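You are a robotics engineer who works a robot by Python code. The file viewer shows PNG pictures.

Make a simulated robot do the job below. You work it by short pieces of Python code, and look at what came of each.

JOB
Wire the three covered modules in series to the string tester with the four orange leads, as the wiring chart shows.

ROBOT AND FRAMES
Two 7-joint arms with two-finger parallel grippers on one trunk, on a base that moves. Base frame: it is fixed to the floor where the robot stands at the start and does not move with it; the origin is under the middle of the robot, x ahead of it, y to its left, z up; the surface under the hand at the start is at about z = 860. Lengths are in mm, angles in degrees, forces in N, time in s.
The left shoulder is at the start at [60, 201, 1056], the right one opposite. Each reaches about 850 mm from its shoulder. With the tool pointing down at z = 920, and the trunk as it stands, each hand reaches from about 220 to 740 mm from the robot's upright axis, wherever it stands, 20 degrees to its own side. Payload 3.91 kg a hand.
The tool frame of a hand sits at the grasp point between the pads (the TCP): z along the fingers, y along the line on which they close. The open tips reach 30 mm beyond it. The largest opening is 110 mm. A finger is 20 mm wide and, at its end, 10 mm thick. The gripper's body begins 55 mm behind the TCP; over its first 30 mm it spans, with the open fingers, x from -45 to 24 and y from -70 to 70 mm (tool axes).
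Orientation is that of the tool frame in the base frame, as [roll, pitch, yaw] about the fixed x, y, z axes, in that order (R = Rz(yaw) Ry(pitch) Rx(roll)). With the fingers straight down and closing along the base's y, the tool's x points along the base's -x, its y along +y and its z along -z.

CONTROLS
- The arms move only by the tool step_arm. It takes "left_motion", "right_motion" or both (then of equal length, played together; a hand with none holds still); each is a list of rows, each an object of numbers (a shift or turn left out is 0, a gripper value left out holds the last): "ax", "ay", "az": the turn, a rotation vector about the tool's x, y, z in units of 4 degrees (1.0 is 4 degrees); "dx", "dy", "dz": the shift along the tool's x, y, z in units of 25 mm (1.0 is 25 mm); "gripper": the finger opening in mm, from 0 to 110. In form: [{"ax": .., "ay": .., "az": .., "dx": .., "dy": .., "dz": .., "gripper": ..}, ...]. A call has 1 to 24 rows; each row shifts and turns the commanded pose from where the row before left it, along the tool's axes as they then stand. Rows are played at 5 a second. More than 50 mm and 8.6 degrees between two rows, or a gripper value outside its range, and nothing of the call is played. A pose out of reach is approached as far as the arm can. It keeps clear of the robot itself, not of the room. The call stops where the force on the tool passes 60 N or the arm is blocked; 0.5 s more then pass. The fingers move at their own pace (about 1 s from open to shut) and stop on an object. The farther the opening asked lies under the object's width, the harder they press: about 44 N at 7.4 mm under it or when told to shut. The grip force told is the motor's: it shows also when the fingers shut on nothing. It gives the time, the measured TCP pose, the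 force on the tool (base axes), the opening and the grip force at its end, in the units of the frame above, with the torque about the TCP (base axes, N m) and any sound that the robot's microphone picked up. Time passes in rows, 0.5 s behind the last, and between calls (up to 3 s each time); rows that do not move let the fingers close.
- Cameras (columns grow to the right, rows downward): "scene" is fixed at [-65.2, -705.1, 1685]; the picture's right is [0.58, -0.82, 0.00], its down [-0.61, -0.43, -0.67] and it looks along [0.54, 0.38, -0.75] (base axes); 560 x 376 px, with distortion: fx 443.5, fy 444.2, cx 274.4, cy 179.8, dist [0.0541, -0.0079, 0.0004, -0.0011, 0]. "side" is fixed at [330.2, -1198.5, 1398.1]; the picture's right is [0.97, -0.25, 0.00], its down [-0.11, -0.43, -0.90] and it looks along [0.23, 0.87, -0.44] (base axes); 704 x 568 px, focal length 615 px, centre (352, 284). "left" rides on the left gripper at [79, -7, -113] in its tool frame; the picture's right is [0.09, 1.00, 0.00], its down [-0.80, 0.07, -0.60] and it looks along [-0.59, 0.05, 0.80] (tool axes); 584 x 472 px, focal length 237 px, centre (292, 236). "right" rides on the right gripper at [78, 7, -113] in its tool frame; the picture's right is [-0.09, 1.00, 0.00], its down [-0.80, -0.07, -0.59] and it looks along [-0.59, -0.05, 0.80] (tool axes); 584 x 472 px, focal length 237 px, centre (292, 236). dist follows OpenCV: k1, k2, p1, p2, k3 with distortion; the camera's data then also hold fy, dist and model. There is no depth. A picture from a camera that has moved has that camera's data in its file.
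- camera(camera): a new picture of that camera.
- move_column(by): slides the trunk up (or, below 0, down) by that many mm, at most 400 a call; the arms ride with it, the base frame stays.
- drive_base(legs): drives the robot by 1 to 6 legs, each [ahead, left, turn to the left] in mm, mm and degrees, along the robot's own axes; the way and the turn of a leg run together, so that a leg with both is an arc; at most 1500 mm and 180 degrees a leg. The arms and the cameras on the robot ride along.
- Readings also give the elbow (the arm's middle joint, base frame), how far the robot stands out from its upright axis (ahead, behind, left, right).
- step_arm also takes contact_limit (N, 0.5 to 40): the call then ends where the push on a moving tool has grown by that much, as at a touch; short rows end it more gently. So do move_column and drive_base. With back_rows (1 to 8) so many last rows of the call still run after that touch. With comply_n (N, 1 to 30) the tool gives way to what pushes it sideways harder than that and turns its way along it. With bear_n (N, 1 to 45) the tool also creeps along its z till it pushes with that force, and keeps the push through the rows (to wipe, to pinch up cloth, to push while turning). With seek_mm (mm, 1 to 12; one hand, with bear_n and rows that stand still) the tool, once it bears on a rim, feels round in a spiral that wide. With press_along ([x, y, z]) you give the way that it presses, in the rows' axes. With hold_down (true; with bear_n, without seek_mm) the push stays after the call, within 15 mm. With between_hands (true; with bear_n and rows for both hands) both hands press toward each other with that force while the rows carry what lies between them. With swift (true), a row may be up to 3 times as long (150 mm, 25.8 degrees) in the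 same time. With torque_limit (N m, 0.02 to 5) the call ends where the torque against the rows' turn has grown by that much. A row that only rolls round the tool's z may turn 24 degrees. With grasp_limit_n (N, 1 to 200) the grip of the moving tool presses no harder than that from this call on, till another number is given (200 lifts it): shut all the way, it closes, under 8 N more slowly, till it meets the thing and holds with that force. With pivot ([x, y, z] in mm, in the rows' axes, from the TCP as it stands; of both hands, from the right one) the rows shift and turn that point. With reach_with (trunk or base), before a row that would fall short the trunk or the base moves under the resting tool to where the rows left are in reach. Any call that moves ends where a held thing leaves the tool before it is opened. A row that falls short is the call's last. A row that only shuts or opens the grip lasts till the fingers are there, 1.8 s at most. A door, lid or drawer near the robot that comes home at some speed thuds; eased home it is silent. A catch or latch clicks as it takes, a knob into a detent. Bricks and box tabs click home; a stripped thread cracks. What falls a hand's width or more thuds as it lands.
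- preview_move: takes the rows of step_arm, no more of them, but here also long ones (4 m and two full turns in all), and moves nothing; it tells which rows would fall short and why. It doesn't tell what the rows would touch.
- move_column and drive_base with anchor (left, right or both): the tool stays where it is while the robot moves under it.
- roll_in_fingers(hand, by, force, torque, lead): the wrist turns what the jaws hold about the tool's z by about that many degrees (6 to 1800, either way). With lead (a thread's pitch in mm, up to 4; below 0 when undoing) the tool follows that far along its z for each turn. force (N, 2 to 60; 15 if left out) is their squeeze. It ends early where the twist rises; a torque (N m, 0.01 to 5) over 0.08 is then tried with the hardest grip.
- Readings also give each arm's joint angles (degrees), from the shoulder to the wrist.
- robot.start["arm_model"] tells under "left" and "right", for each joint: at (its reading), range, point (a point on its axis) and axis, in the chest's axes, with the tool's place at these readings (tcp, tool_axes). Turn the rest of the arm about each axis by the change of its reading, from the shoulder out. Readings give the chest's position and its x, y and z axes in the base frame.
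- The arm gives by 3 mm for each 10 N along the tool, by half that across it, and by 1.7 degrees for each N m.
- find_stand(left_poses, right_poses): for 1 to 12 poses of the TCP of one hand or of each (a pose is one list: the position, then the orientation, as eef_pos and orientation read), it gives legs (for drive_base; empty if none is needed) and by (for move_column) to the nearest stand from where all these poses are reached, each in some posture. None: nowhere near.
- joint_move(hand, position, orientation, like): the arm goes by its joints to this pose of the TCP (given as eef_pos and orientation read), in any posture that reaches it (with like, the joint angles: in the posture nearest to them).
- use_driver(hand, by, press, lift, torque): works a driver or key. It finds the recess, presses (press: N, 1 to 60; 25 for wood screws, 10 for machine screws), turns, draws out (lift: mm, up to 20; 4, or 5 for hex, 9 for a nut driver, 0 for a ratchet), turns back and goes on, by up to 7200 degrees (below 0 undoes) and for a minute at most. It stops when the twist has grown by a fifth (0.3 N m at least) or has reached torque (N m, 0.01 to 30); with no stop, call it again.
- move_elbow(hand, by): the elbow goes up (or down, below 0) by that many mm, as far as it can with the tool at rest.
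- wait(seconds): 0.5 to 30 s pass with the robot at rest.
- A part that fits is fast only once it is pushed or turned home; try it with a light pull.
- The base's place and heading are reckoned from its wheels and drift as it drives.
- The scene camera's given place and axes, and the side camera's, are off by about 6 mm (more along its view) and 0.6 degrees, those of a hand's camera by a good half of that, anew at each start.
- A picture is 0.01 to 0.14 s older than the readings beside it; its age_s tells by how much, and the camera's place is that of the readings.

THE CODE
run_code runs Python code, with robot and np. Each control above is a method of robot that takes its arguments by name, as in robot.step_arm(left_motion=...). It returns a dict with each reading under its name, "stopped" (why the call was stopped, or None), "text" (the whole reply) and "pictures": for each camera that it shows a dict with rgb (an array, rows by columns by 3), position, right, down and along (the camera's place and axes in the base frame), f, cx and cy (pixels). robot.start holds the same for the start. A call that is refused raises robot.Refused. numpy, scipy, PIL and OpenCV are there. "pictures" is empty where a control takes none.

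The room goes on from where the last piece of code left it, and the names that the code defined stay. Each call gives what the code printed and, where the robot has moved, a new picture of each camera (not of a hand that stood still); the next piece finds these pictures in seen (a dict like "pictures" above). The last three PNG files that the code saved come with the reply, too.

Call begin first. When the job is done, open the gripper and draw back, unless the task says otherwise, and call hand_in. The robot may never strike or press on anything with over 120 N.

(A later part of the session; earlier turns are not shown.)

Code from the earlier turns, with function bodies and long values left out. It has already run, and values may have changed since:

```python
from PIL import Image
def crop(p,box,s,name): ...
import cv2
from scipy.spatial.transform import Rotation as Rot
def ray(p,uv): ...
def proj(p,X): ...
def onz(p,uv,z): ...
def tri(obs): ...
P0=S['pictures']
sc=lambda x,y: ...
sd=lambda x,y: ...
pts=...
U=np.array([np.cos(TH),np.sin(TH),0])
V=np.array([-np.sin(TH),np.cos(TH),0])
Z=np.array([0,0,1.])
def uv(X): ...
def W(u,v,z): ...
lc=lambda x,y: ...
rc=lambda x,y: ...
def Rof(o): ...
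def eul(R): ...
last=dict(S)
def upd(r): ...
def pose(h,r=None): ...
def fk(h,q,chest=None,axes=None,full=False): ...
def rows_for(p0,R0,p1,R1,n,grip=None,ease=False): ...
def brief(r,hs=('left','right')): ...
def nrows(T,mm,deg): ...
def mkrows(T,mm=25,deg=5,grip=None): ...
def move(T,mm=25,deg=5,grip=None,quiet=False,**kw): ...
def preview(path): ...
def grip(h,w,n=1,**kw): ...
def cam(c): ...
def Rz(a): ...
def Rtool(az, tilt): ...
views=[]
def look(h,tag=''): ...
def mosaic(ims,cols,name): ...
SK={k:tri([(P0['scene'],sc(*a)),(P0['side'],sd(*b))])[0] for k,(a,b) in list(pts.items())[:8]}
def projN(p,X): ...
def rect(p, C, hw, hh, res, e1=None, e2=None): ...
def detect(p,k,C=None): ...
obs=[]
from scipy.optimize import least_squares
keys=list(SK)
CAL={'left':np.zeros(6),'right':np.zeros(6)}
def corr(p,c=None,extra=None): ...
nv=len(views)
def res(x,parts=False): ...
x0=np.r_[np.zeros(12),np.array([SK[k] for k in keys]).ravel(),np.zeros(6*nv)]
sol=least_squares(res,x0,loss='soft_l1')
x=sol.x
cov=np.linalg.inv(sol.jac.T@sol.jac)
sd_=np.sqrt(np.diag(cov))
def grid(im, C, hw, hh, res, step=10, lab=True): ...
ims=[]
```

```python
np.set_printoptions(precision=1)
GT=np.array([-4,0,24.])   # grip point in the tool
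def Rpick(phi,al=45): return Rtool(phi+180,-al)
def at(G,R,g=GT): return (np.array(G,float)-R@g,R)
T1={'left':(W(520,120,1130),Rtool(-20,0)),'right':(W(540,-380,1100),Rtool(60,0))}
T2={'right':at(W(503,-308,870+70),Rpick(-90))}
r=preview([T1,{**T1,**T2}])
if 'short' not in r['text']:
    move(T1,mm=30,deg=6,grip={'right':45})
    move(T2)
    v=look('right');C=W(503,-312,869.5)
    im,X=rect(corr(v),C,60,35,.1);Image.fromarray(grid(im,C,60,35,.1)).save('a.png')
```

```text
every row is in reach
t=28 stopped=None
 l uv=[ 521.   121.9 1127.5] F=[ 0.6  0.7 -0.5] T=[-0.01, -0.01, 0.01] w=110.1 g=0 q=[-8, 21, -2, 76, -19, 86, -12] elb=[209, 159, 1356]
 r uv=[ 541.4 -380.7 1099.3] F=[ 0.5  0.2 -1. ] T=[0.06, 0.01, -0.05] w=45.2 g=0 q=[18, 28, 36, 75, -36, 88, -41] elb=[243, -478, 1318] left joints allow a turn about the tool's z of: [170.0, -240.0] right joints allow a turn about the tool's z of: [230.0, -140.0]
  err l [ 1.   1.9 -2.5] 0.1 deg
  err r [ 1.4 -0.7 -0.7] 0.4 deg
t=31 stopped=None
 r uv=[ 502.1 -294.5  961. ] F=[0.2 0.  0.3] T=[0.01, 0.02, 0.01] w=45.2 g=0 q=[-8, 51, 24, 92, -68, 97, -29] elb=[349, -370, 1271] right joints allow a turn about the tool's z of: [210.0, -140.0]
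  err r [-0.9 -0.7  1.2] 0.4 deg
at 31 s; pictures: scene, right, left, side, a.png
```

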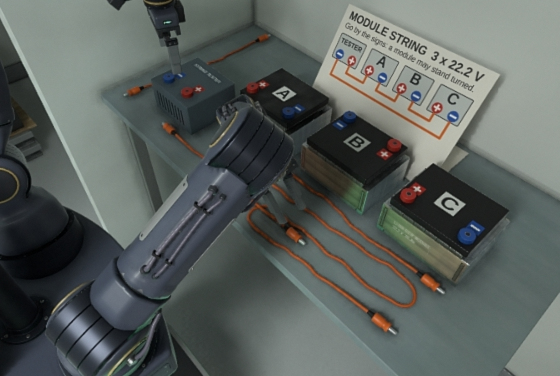

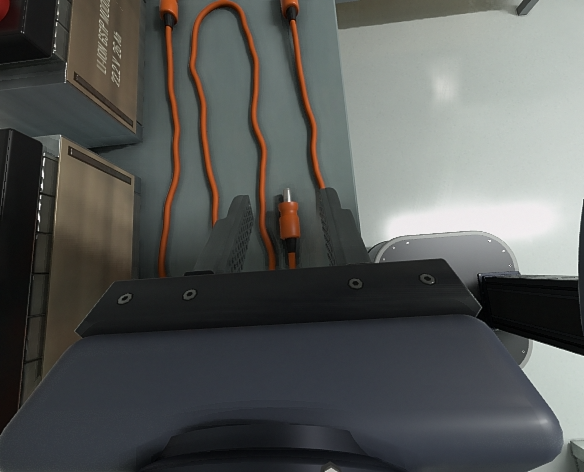

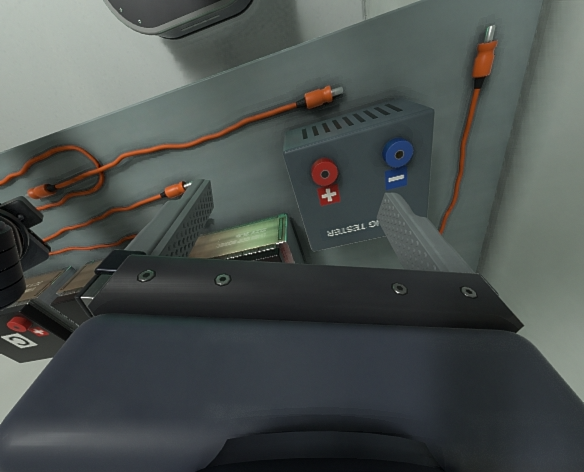

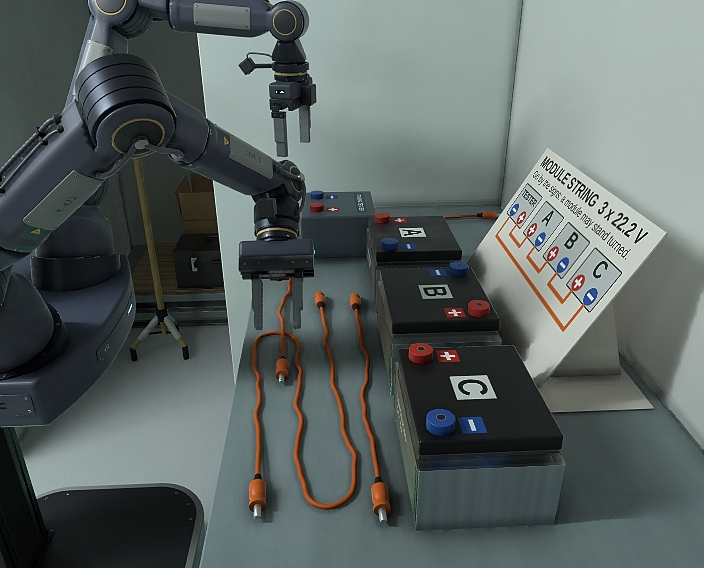

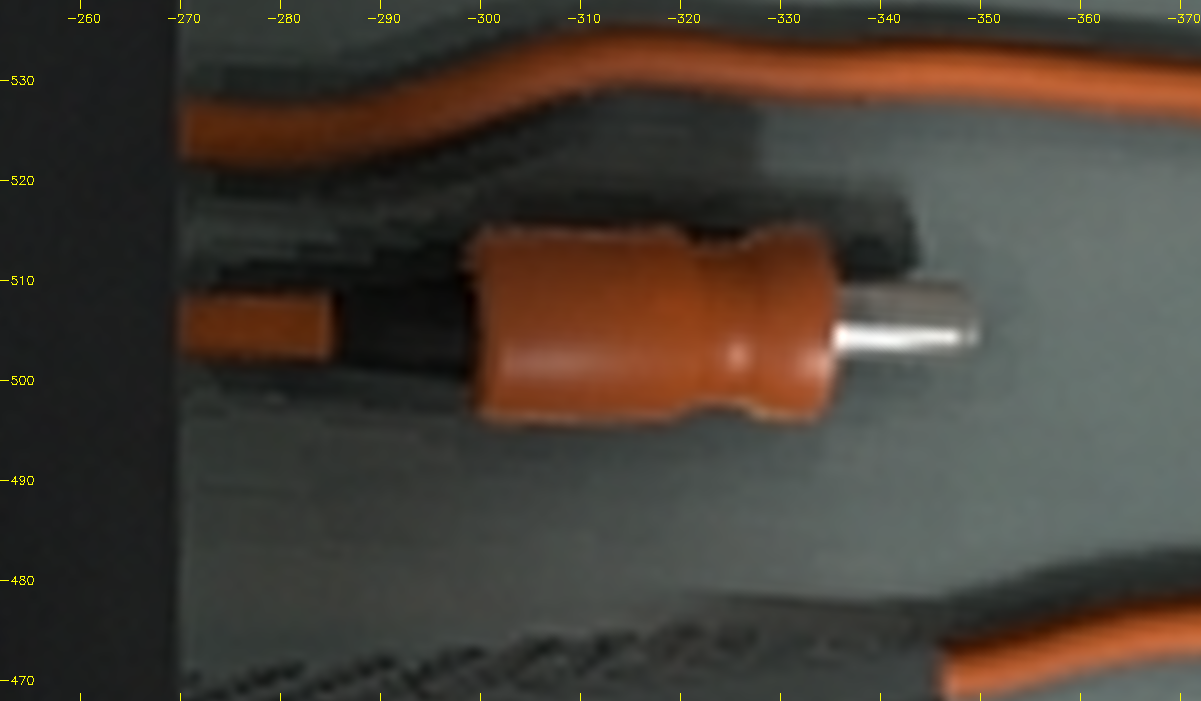

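```python
from scipy.optimize import minimize
BODY=[(0,9.0),(0.7,9.5),(6,9.5),(9.5,8.2),(11,8.2),(14,9.5),(33.5,9.5),(35,8.3)]
PIN=[(-16,3.2),(-15,4),(0,4)];BOOT=[(35,5),(49,4)]
def perp(a):
    e=np.cross(a,[0,0,1.]) if abs(a[2])<.9 else np.cross(a,[1.,0,0]);e/=np.linalg.norm(e);return e,np.cross(a,e)
ang=np.linspace(0,2*np.pi,40,endpoint=False)
def sil(p,F,a,prof,box,sc_):
    e1,e2=perp(a);x0,y0,x1,y1=box;M=np.zeros(((y1-y0)*sc_,(x1-x0)*sc_),np.uint8)
    cs=[(projN(p,F-s*a+r*(np.cos(ang)[:,None]*e1+np.sin(ang)[:,None]*e2))-[x0,y0]+.5)*sc_-.5 for s,r in prof]
    for c0,c1 in zip(cs,cs[1:]):
        cv2.fillConvexPoly(M,cv2.convexHull(np.round(np.vstack([c0,c1])*16).astype(np.int32)),255,cv2.LINE_8,4)
    return M
def boxof(p,F,a,m=12):
    q=projN(p,np.array([F+20*a,F-55*a]));r=p['f']*10/np.linalg.norm(F-p['position'])
    H,Wd=p['rgb'].shape[:2]
    return (int(max(0,q[:,0].min()-m-r)),int(max(0,q[:,1].min()-m-r)),int(min(Wd,q[:,0].max()+m+r)),int(min(H,q[:,1].max()+m+r)))
def overlay(p,F,a,sc_=8,box=None,extra=()):
    box=box or boxof(p,F,a);x0,y0,x1,y1=box
    im=cv2.resize(p['rgb'][y0:y1,x0:x1],None,fx=sc_,fy=sc_,interpolation=cv2.INTER_CUBIC)
    for prof,col in((BODY,(0,255,0)),(PIN,(0,255,255)),(BOOT,(255,255,0))):
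        c,_=cv2.findContours(sil(p,F,a,prof,box,sc_),cv2.RETR_EXTERNAL,cv2.CHAIN_APPROX_NONE);cv2.drawContours(im,c,-1,col,1)
    for X in extra:
        q=(proj(p,X)-[x0,y0]+.5)*sc_-.5;cv2.drawMarker(im,(int(q[0]),int(q[1])),(255,0,255),cv2.MARKER_CROSS,12,1)
    return im
def orange(rgb):
    f=rgb.astype(np.float32);return np.clip(((f[...,0]-f[...,2])/(f[...,0]+f[...,2]+12)-.08)/.42,0,1)
def fit_table(p,F0,phi0,z=869.5):
    def mk(x): return W(x[0],x[1],z),np.cos(np.radians(x[2]))*U+np.sin(np.radians(x[2]))*V
    x=np.r_[uv(F0)[:2],phi0]
    for it in range(2):
        F,a=mk(x);box=boxof(p,F,a);x0,y0,x1,y1=box;O=cv2.resize(orange(p['rgb'][y0:y1,x0:x1]),None,fx=4,fy=4,interpolation=cv2.INTER_CUBIC)
        def cost(x):
            M=cv2.GaussianBlur(sil(p,*mk(x),BODY,box,4).astype(np.float32)/255,(0,0),2)
            return float((M*(0.55-O)).sum())
        x=minimize(cost,x,method='Nelder-Mead',options=dict(initial_simplex=x+np.vstack([np.zeros(3),np.diag([3,3,6])]),xatol=.03,fatol=.3)).x
    return (*mk(x),x)
def hcat(ims,name):
    H=max(i.shape[0] for i in ims);Image.fromarray(np.hstack([np.pad(i,((0,H-i.shape[0]),(0,4),(0,0))) for i in ims])).save(name)
def fine(T,tol=.5,n=3,**kw):
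    for i in range(n):
        if all(np.linalg.norm(pose(h)[0]-T[h][0])<tol and np.degrees(Rot.from_matrix(pose(h)[1].T@T[h][1]).magnitude())<.4 for h in T): break
        r=move(T,quiet=True,**kw)
        if r['stopped']: break
    for h in T: print(' fine',h[0],i,uv(pose(h)[0]-T[h][0]),'%.1f deg'%np.degrees(Rot.from_matrix(pose(h)[1].T@T[h][1]).magnitude()),'F',uv(last[h+'_force']))
F,a,xx=fit_table(corr(v),W(505.6,-334,869.5),-90);print(xx);i1=overlay(corr(v),F,a)
G=F-23*a;Rr=Rpick(xx[2])
T={'right':at(G+25*Z,Rr)};move(T,grip={'right':27});fine(T)
v=look('right');F,a,xx=fit_table(corr(v),F,xx[2]);print(xx)
hcat([i1,overlay(corr(v),F,a)],'a.png')
```

```text
[ 505.9 -334.   -89.9]
t=32 stopped=None
 r uv=[ 505.2 -295.6  914.3] F=[-0.2  0.3  1. ] T=[0.01, 0.02, -0.01] w=27.3 g=0 q=[-7, 56, 22, 92, -70, 93, -26] elb=[370, -361, 1245] right joints allow a turn about the tool's z of: [280.0, -150.0]
  err r [-0.6  1.2  0. ] 0.4 deg
 fine r 2 [-2.3  0.4 -0.5] 0.3 deg F [-0.   0.1 -0.6]
[ 504.4 -334.8  -91.2]
at 34 s; pictures: scene, right, side, a.png
```

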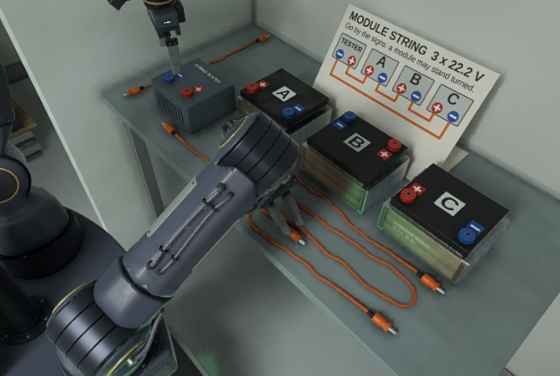

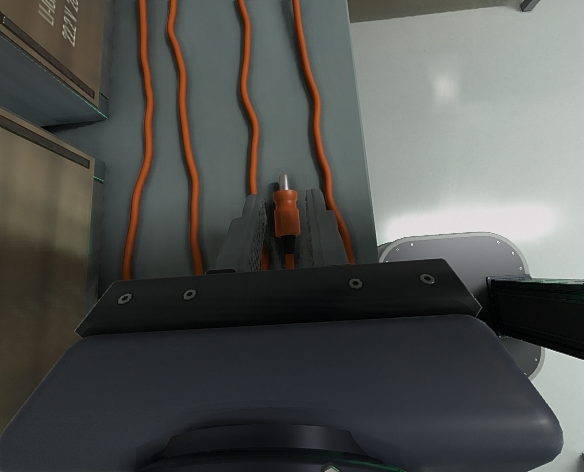

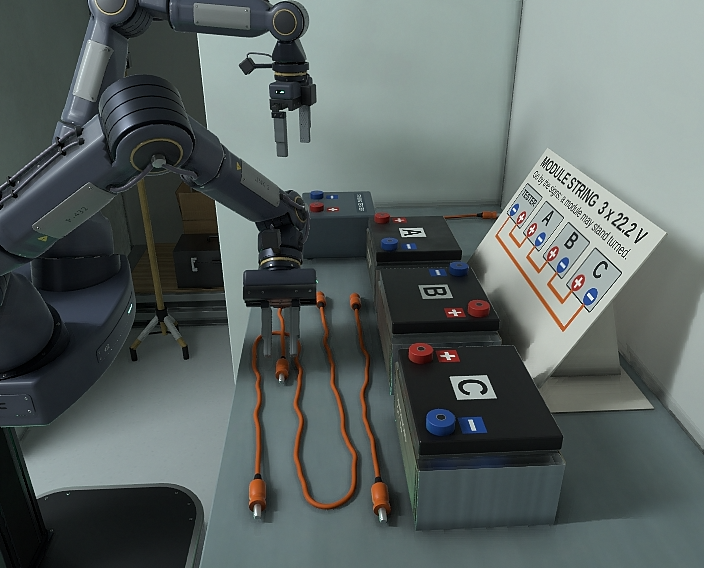

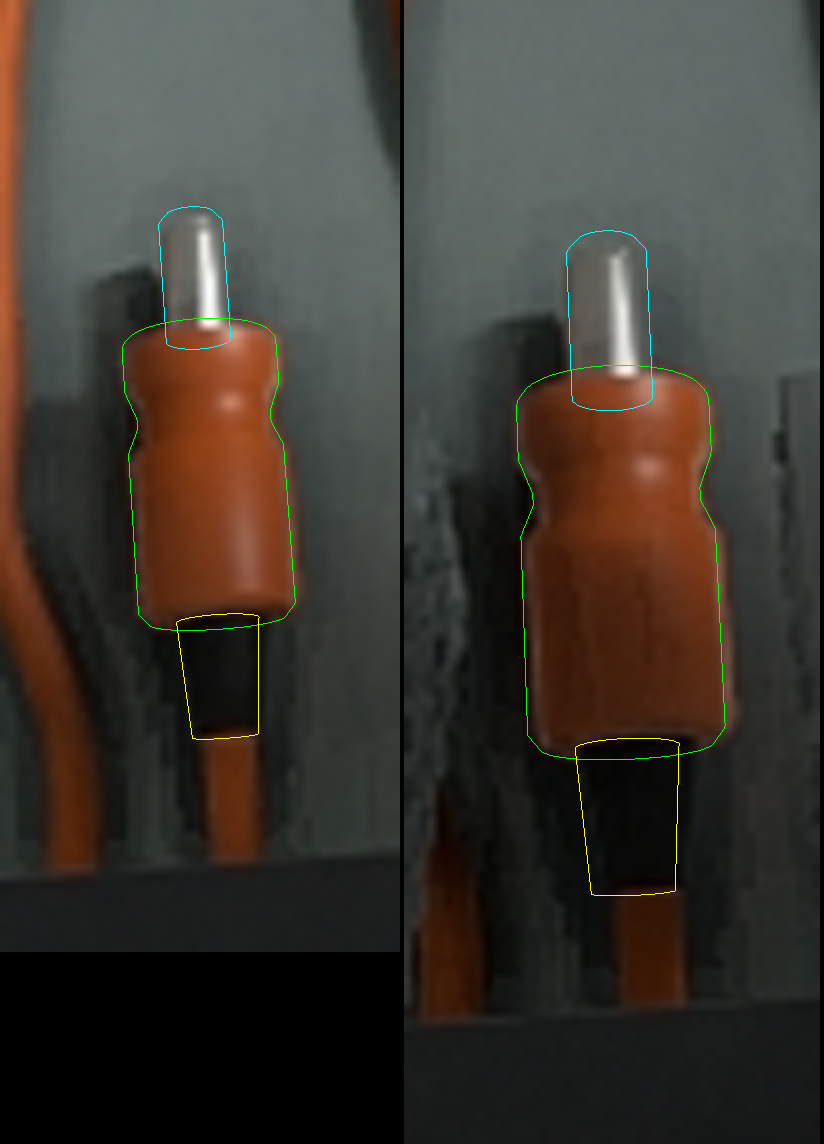

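```python
np.set_printoptions(precision=2)
for v_ in views:
    p,R=v_['pose'];Rc=np.column_stack([v_['right'],v_['down'],v_['along']])
    print(v_['hand'],R.T@(v_['position']-p),Rot.from_matrix(R.T@Rc).as_euler('xyz',degrees=True))
r=robot.camera(camera='right');print({k:v for k,v in r.items() if k not in('pictures',)})
print(last['right_eef_pos'],last['right_orientation'],fk('right',last['right_joint angles'])[0])
```

```text
left [  78.86   -6.58 -114.01] [-36.49   0.05  84.94]
right [  78.63    8.65 -112.38] [-36.29  -0.03  95.16]
left [  77.55   -6.17 -111.18] [-36.46  -0.12  85.03]
right [  79.94    8.07 -111.09] [-36.52  -0.09  94.98]
left [  78.27   -6.91 -113.74] [-36.56  -0.11  84.86]
right [  79.13    6.09 -112.66] [-36.44   0.03  95.11]
left [  79.58   -7.19 -113.65] [-36.52   0.13  85.01]
right [  78.33    7.54 -113.07] [-36.56  -0.04  95.05]
left [  78.08   -4.52 -112.48] [-36.48  -0.13  84.95]
right [  79.27    6.96 -112.97] [-36.6    0.05  94.92]
left [  77.95   -7.44 -113.78] [-36.33   0.13  84.95]
right [  78.44    7.33 -114.72] [-36.49   0.07  95.06]
left [  78.99   -7.73 -111.98] [-36.45  -0.11  84.93]
right [  78.57    6.96 -112.23] [-36.49  -0.    94.89]
right [  76.2     6.43 -115.56] [-36.51   0.07  95.02]
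right [  78.37    7.37 -114.06] [-36.31  -0.02  94.89]
{'stopped': None, 'text': 'taken', 'taken': ''}
[432.9, -392.4, 913.8] [179.8, -45.2, -101.5] [ 432.97 -392.28  915.02]
at 34 s; pictures: none, as the robot has not moved
```

```python
MT={'left':(np.array([78.6,-7.0,-113.0]),Rot.from_euler('xyz',[-36.48,0,85],degrees=True).as_matrix()),'right':(np.array([78.5,7.1,-113.0]),Rot.from_euler('xyz',[-36.48,0,95],degrees=True).as_matrix())}
def cpose(p,h=None):
    h=h or p['hand'];t,Rm=MT[h];Rc=Rot.from_matrix(np.column_stack([p['right'],p['down'],p['along']])).as_matrix();R=Rc@Rm.T
    return np.array(p['position'])-R@t,R
def shift(h,d,n=1,**kw):
    R=pose(h)[1];e=R.T@np.array(d,float)/25/n
    return upd(robot.step_arm(**{h+'_motion':[dict(dx=float(e[0]),dy=float(e[1]),dz=float(e[2]))]*n},**kw))
p0=cpose(cam('right'),'right')[0];tot=np.zeros(3)
print('start vs target',uv(p0-T['right'][0]))
for d in[0*Z,1*Z,1*Z,1*U,1*U,-1*U,-1*V,1*V,-2*Z]:
    r=shift('right',d);tot+=d;pc,Rc=cpose(r['pictures']['right'] if 'right' in r['pictures'] else cam('right'),'right')
    print(uv(tot),'cam',uv(pc-p0),'read',uv(pose('right')[0]-p0),'fk',uv(fk('right',r['right_joint angles'])[0]-p0),eul(Rc),list(r['pictures']))
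```

```text
start vs target [-2.73  0.79  0.23]
[0. 0. 0.] cam [ 0.01 -0.09 -0.  ] read [ 0.43 -0.53 -0.83] fk [ 0.43 -0.31  0.5 ] [ 179.69  -45.37 -101.36] []
[0. 0. 1.] cam [1.27 0.04 0.73] read [ 0.6  -0.91  1.57] fk [0.39 0.41 2.33] [ 179.91  -45.4  -101.45] []
[0. 0. 2.] cam [ 1.74 -0.62  1.99] read [ 2.17 -0.58  1.77] fk [1.31 0.3  2.98] [ 179.79  -45.34 -101.42] []
[1. 0. 2.] cam [2.01 0.37 2.99] read [ 3.42 -0.22  1.07] fk [2.13 0.17 3.63] [ 179.94  -45.32 -101.47] []
[2. 0. 2.] cam [3.56 0.35 1.36] read [ 3.93 -0.22  2.17] fk [3.03 0.11 3.03] [ 179.87  -45.26 -101.44] []
[1. 0. 2.] cam [3.19 0.57 1.56] read [ 3.5  -0.1   2.37] fk [ 2.38 -0.16  3.05] [ 179.86  -45.26 -101.42] []
[ 1. -1.  2.] cam [ 2.25 -0.24  2.58] read [ 2.47 -1.03  1.57] fk [ 1.93 -1.15  3.51] [ 179.83  -45.31 -101.44] []
[1. 0. 2.] cam [1.51 0.46 0.94] read [ 2.6  -0.7   1.97] fk [2.05 0.   2.61] [ 179.81  -45.21 -101.42] []
[1. 0. 0.] cam [ 2.25 -0.44 -0.58] read [ 2.89 -0.13  0.17] fk [1.74 0.74 1.16] [ 179.8   -45.4  -101.51] []
at 38 s; pictures: scene, side
```

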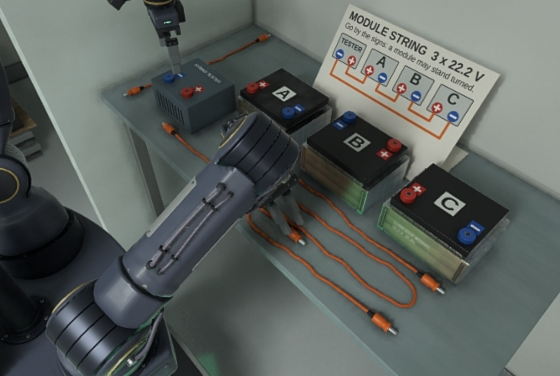

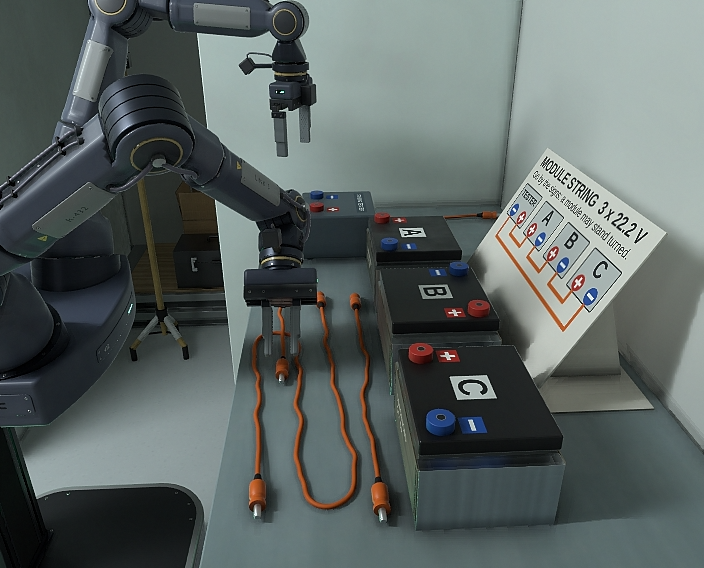

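```python
np.set_printoptions(precision=1)
def look(h,tag=''):
    p=dict(cam(h));p['hand']=h
    pc,Rc=cpose(p);pr,Rr=pose(h)
    pf=(pc+pr)/2;Rf=Rot.from_matrix([Rc,Rr]).mean().as_matrix()
    last[h+'_eef_pos']=pf;last[h+'_orientation']=eul(Rf)
    t,Rm=MT[h];p['position']=pf+Rf@t;p['right'],p['down'],p['along']=(Rf@Rm).T
    p['pose']=(pf,Rf);p['tag']=tag
    q=corr(p);allv.append(q);return q
allv=[]
v=look('right');F,a,xx=fit_table(v,F,-90);print(xx)
G=F-23*a;Rr=Rpick(-89.7)
move({'right':at(G+10*Z,Rr)},mm=8)
v=look('right');F,a,xx=fit_table(v,F,-90);print(xx);p,R=pose('right');print('G in tool',R.T@(F-23*a-p))
i1=overlay(v,F,a)
r=shift('right',-14*Z,n=10,contact_limit=3);brief(r,['right'])
v=look('right');p,R=pose('right');print('corner',uv(p+R@[-10,0,30]))
F2,a2,xx=fit_table(v,F,-90);print(xx,'G in tool',R.T@(F2-23*a2-p))
hcat([i1,overlay(v,F2,a2)],'a.png')
```

```text
[ 506.  -335.6  -90.8]
t=39 stopped=None
 r uv=[ 505.7 -298.2  898.5] F=[ 0.7 -0.3  0.4] T=[0.02, 0.01, 0.03] w=27.3 g=0 q=[-7, 57, 21, 93, -72, 91, -25] elb=[374, -358, 1239] right joints allow a turn about the tool's z of: [280.0, -150.0]
  err r [-0.5  0.3 -0.8] 0.3 deg
[ 505.5 -334.7  -90.8]
G in tool [-11.    0.1  30.3]
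t=41 stopped=stopped in row 8 (right hand): the force on the tool changed by as much as was asked; the commanded pose now lies on the row's line, as far along as the tool got
 r uv=[ 506.3 -298.   891.6] F=[ 0.3 -0.3 -0.8] T=[0.02, -0.01, 0.04] w=27.3 g=0 q=[-6, 58, 21, 93, -72, 91, -24] elb=[380, -361, 1231] right joints allow a turn about the tool's z of: [280.0, -150.0] stopped in row 8 (right hand): the force on the tool changed by as much as was asked; the commanded pose now lies on the row's line, as far along as the tool got
corner [ 506.9 -311.3  863.1]
[ 505.9 -334.7  -90.9] G in tool [-5.2  0.6 25.8]
at 41 s; pictures: scene, right, side, a.png
```

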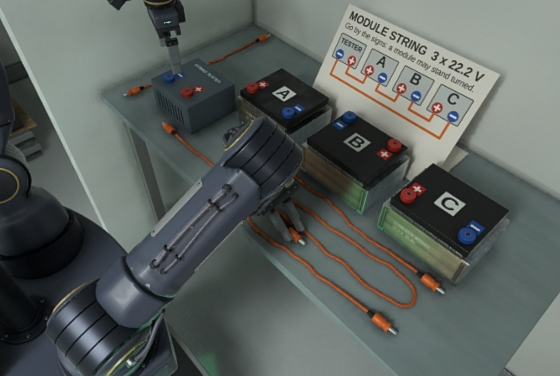

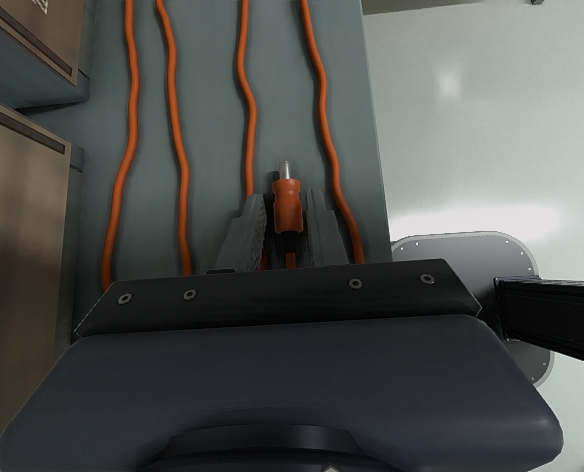

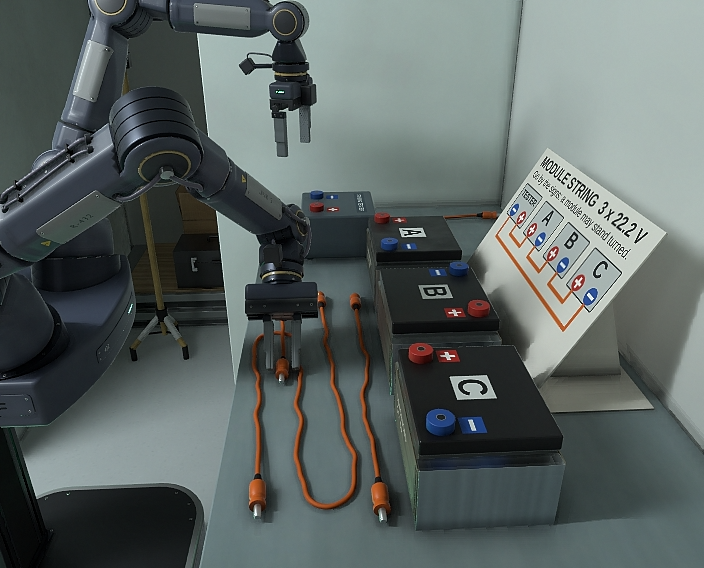

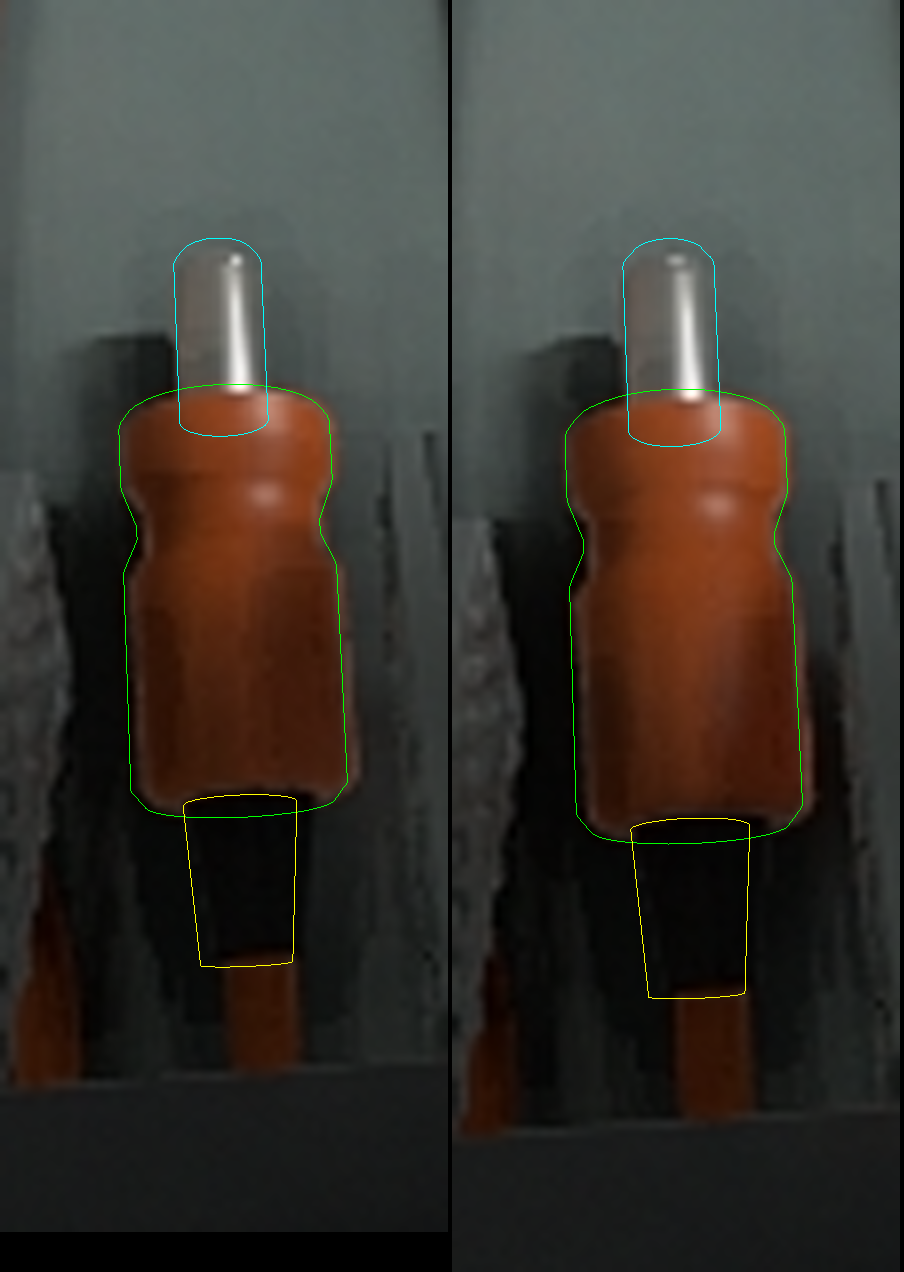

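```python
def still(h,n=3):
    return upd(robot.step_arm(**{h+'_motion':[{}]*n}))
shift('right',-1.0*U)
for i in range(6):
    shift('right',-0.7*Z);r=still('right',3);p,R=pose('right');print(i,uv(r['right_force']),r['right_ft_torque'],'corner',uv(p+R@[-10,0,30]),'fk',uv(fk('right',r['right_joint angles'])[0]))
    if r['right_force'][2]>3.5: break
v=look('right');p,R=pose('right');print('corner',uv(p+R@[-10,0,30]))
crop(v,(230,140,350,280),8,'a.png')
ps=cam('side');crop(ps,(240,320,330,400),10,'b.png')
```

```text
0 [0.8 0.3 0. ] [0.02, 0.02, -0.02] corner [ 505.1 -312.8  862.5] fk [ 504.4 -298.5  891.6]
1 [-0.1 -0.   0.3] [0.02, 0.0, 0.01] corner [ 504.4 -313.   861.9] fk [ 504.5 -298.2  890.8]
2 [-0.6 -0.3 -0.1] [0.03, 0.0, 0.0] corner [ 505.5 -313.5  859.9] fk [ 503.9 -298.4  889.6]
3 [0.1 0.7 1.2] [-0.01, 0.0, 0.01] corner [ 505.7 -313.4  859.1] fk [ 504.4 -298.3  889.8]
4 [-1.7 -0.2  2.6] [-0.05, 0.03, -0.02] corner [ 506.1 -313.4  859.1] fk [ 504.9 -298.1  889.5]
5 [ 0.4 -1.3  4.1] [-0.11, 0.05, 0.01] corner [ 504.8 -313.6  859.2] fk [ 504.8 -298.4  889.6]
corner [ 504.7 -312.9  859.5]
at 48 s; pictures: scene, side, a.png, b.png
```

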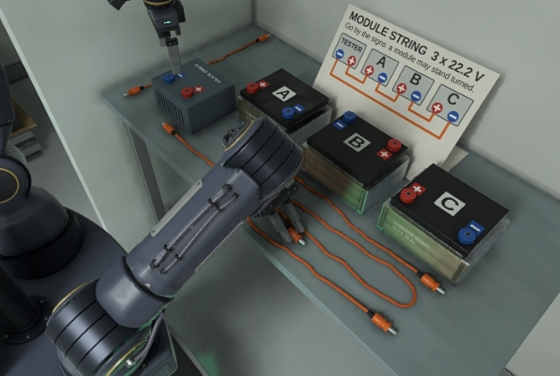

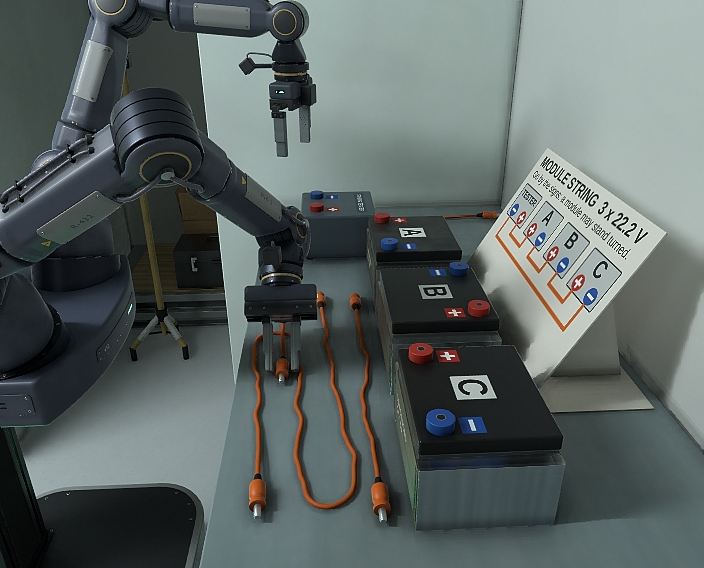

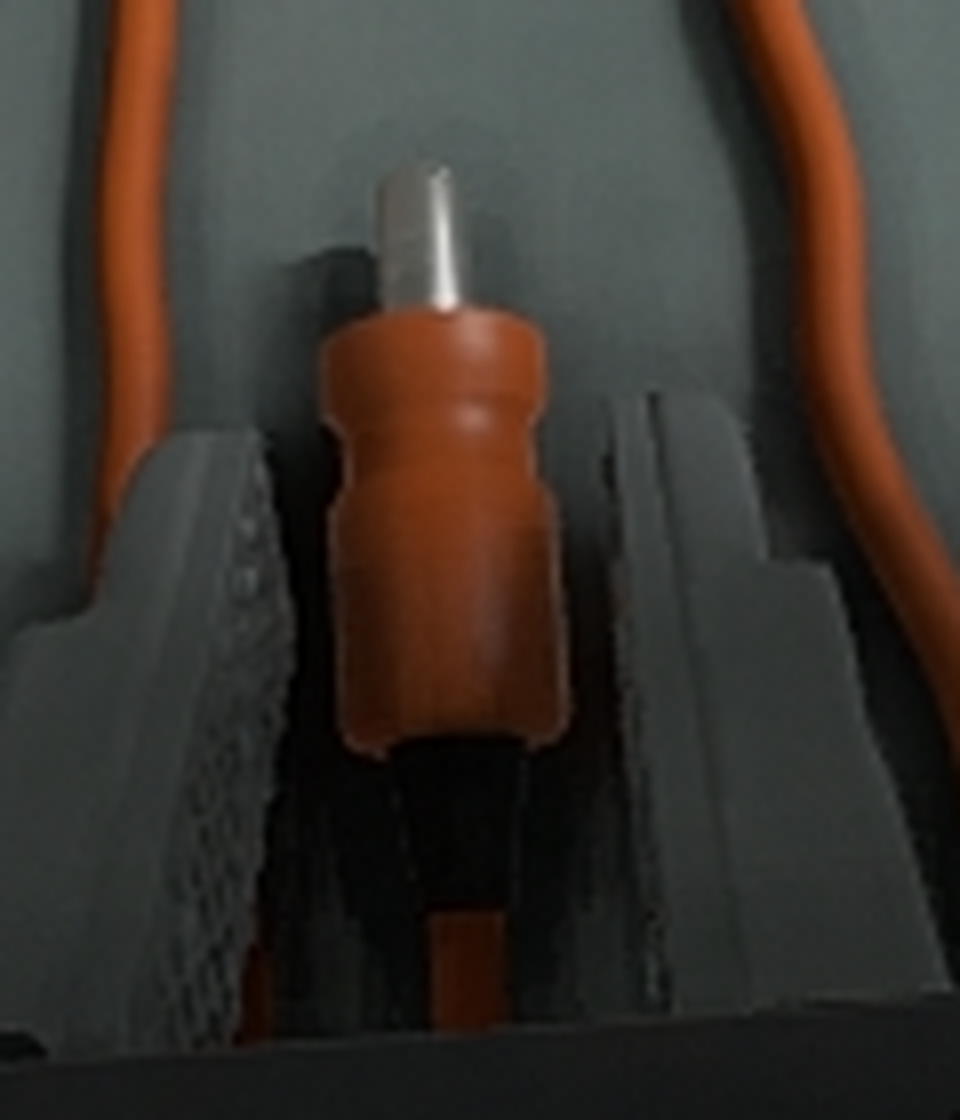

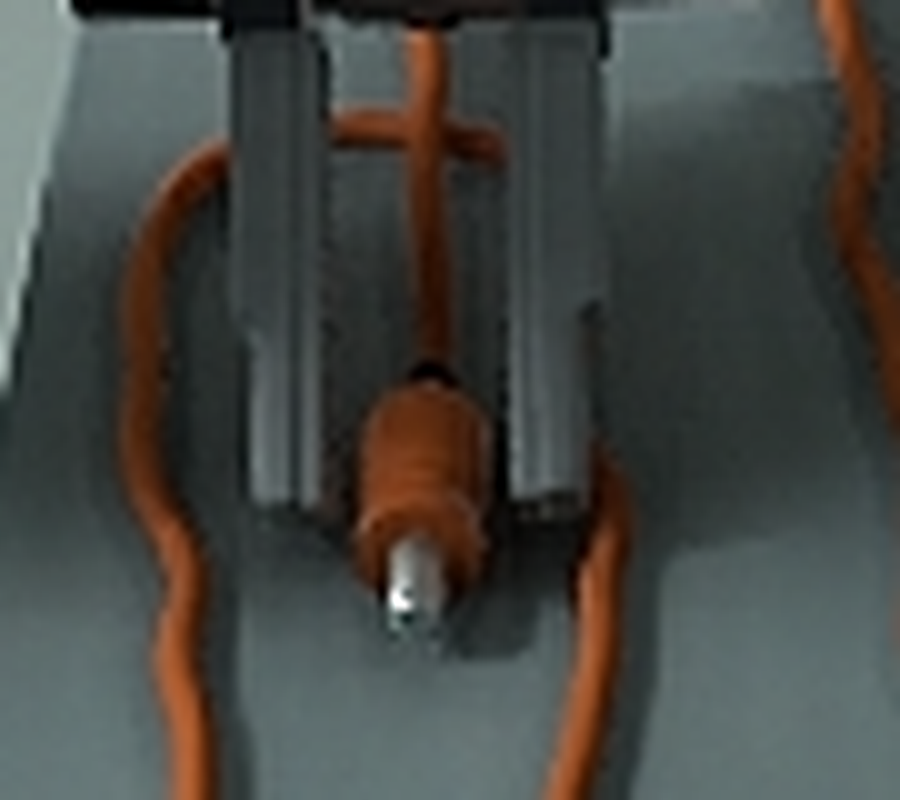

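```python
BODY=[(0,9.2),(0.5,9.5),(6,9.5),(8.5,8.3),(11,8.3),(13.5,9.5),(33,9.5),(34.2,8.5)]
BOOT=[(34.2,5.2),(48,4.2)];CAB=[(48,3.2),(54,3.2)]
def orange(rgb):
    f=rgb.astype(np.float32);return np.clip(((f[...,0]-f[...,1])/(f[...,0]+f[...,1]+8)+.04)/.26,0,1)
def fit_gen(p,mk,x,step,prior=None):
    x=np.array(x,float)
    for it in range(2):
        F,a=mk(x);box=boxof(p,F,a);x0,y0,x1,y1=box;O=cv2.resize(orange(p['rgb'][y0:y1,x0:x1]),None,fx=6,fy=6,interpolation=cv2.INTER_CUBIC)
        def cost(x):
            Fa=mk(x);M=np.maximum(sil(p,*Fa,BODY,box,6),sil(p,*Fa,CAB,box,6))
            M=cv2.GaussianBlur(M.astype(np.float32)/255,(0,0),2)
            return float((M*(0.5-O)).sum())+(prior(x) if prior else 0)
        x=minimize(cost,x,method='Nelder-Mead',options=dict(initial_simplex=x+np.vstack([np.zeros(len(x)),np.diag(step)/(1+it)]),xatol=.03,fatol=.3)).x
    return (*mk(x),x)
def fit_table(p,F0,phi0,z=869.5):
    mk=lambda x:(W(x[0],x[1],z),np.cos(np.radians(x[2]))*U+np.sin(np.radians(x[2]))*V)
    return fit_gen(p,mk,np.r_[uv(F0)[:2],phi0],[3,3,6])
shift('right',2.5*Z);shift('right',2.0*V+0.4*U)
v=look('right');F,a,xx=fit_table(v,F,-90);p,R=pose('right');print(xx,'F tool',R.T@(F-p),'a',np.round(R.T@a,3).tolist(),'corner',uv(p+R@[-10,0,30]))
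i1=overlay(v,F,a);vb=v
r=grip('right',0,3);brief(r,['right'])
v=look('right');F,a,xx=fit_table(v,F,-90);p,R=pose('right');print(xx,'F tool',R.T@(F-p),'a',np.round(R.T@a,3).tolist())
hcat([i1,overlay(v,F,a)],'a.png')
```

```text
[ 505.7 -334.4  -89.9] F tool [13.1  0.2 41.7] a [0.707, 0.009, 0.707] corner [ 505.7 -309.8  861.4]
t=50 stopped=None
 r uv=[ 505.2 -296.1  889.7] F=[ 0.   0.  -0.3] T=[0.0, -0.01, -0.03] w=17.4 g=44 q=[-7, 59, 21, 93, -72, 91, -24] elb=[378, -356, 1230] right joints allow a turn about the tool's z of: [280.0, -150.0]
[ 505.5 -334.6  -89.7] F tool [13.2 -0.1 42.3] a [0.707, 0.005, 0.707]
at 50 s; pictures: scene, right, side, a.png
```

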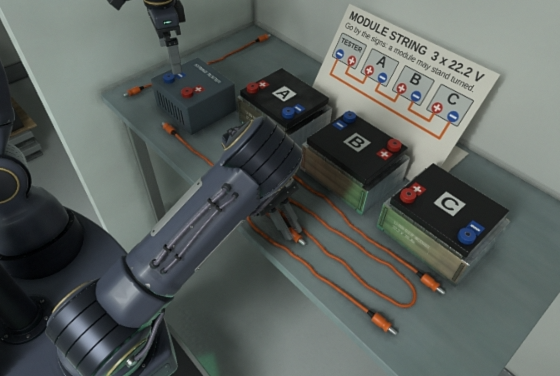

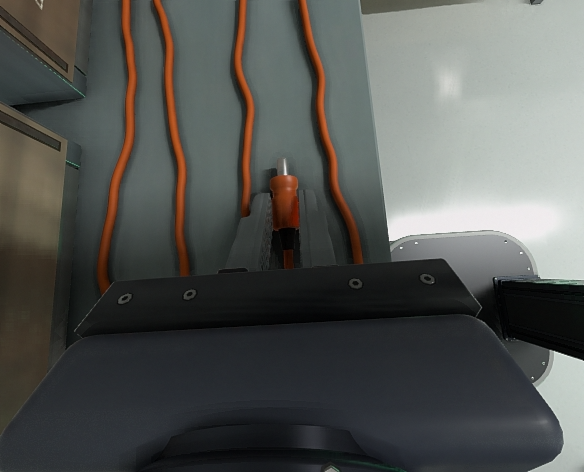

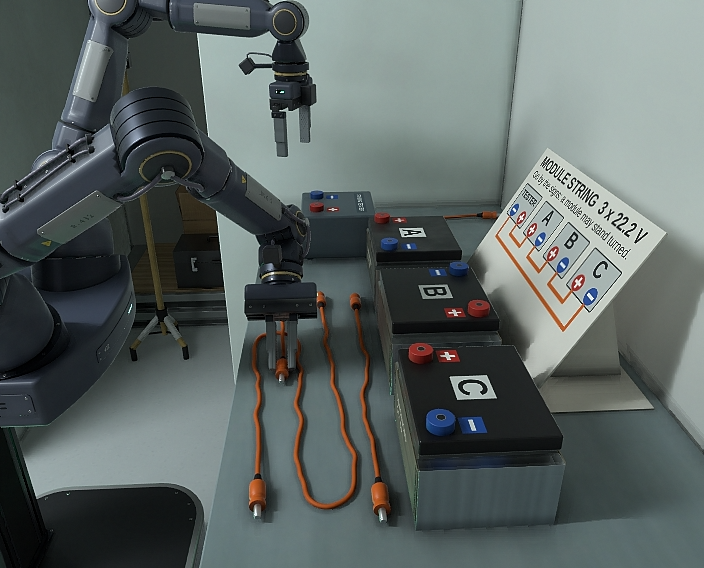

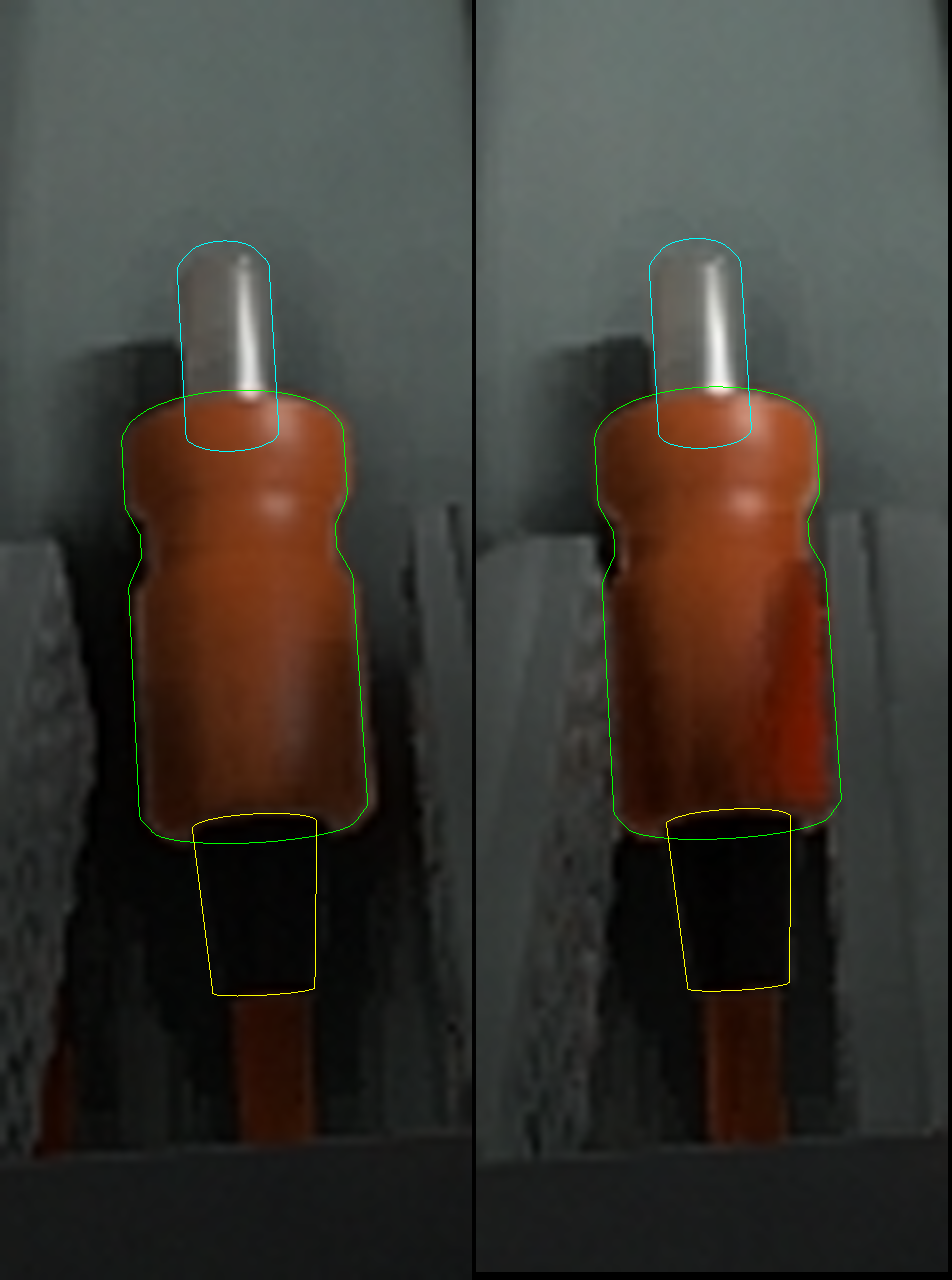

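```python
HOLD={'right':(np.array([13.4,0,41.8]),np.array([.7071,0,.7071]))}
def atF(h,F,R): return (np.array(F,float)-R@HOLD[h][0],R)
def plug(h):
    p,R=pose(h);return p+R@HOLD[h][0],R@HOLD[h][1]
def show(h,v=None,**k):
    v=v or look(h);return overlay(v,*plug(h),**k)
F,a=plug('right')
move({'right':atF('right',F+18*Z,Rpick(-90))},mm=8)
move({'right':atF('right',F+22*Z-100*V,Rpick(-90))},mm=12)
i1=show('right')
move({'right':atF('right',F+45*Z-110*V,Rtool(90,0))},mm=12,deg=4)
i2=show('right');hcat([i1,i2],'a.png')
```

```text
t=51 stopped=None
 r uv=[ 505.8 -296.2  907.1] F=[0.2 0.  0.1] T=[0.01, -0.02, -0.01] w=18.9 g=0 q=[-7, 57, 22, 92, -71, 93, -25] elb=[369, -362, 1243] right joints allow a turn about the tool's z of: [280.0, -150.0]
  err r [ 0.3 -0.8 -1. ] 0.1 deg
t=54 stopped=None
 r uv=[ 506.3 -396.9  911.3] F=[ 0.2 -0.5 -0.8] T=[0.03, 0.04, -0.04] w=17.4 g=44 q=[3, 48, 19, 99, -76, 85, -32] elb=[341, -422, 1266] right joints allow a turn about the tool's z of: [210.0, -140.0]
  err r [ 0.9 -1.5 -0.8] 0.1 deg
t=56 stopped=None
 r uv=[ 506.1 -433.7  956. ] F=[ 0.8  0.1 -0.2] T=[0.02, -0.03, 0.0] w=17.4 g=44 q=[35, 31, 37, 95, -43, 65, -72] elb=[235, -523, 1293] right joints allow a turn about the tool's z of: [320.0, -110.0]
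  err r [ 0.6 -2.7 -0.8] 0.3 deg
at 57 s; pictures: scene, right, side, a.png
```

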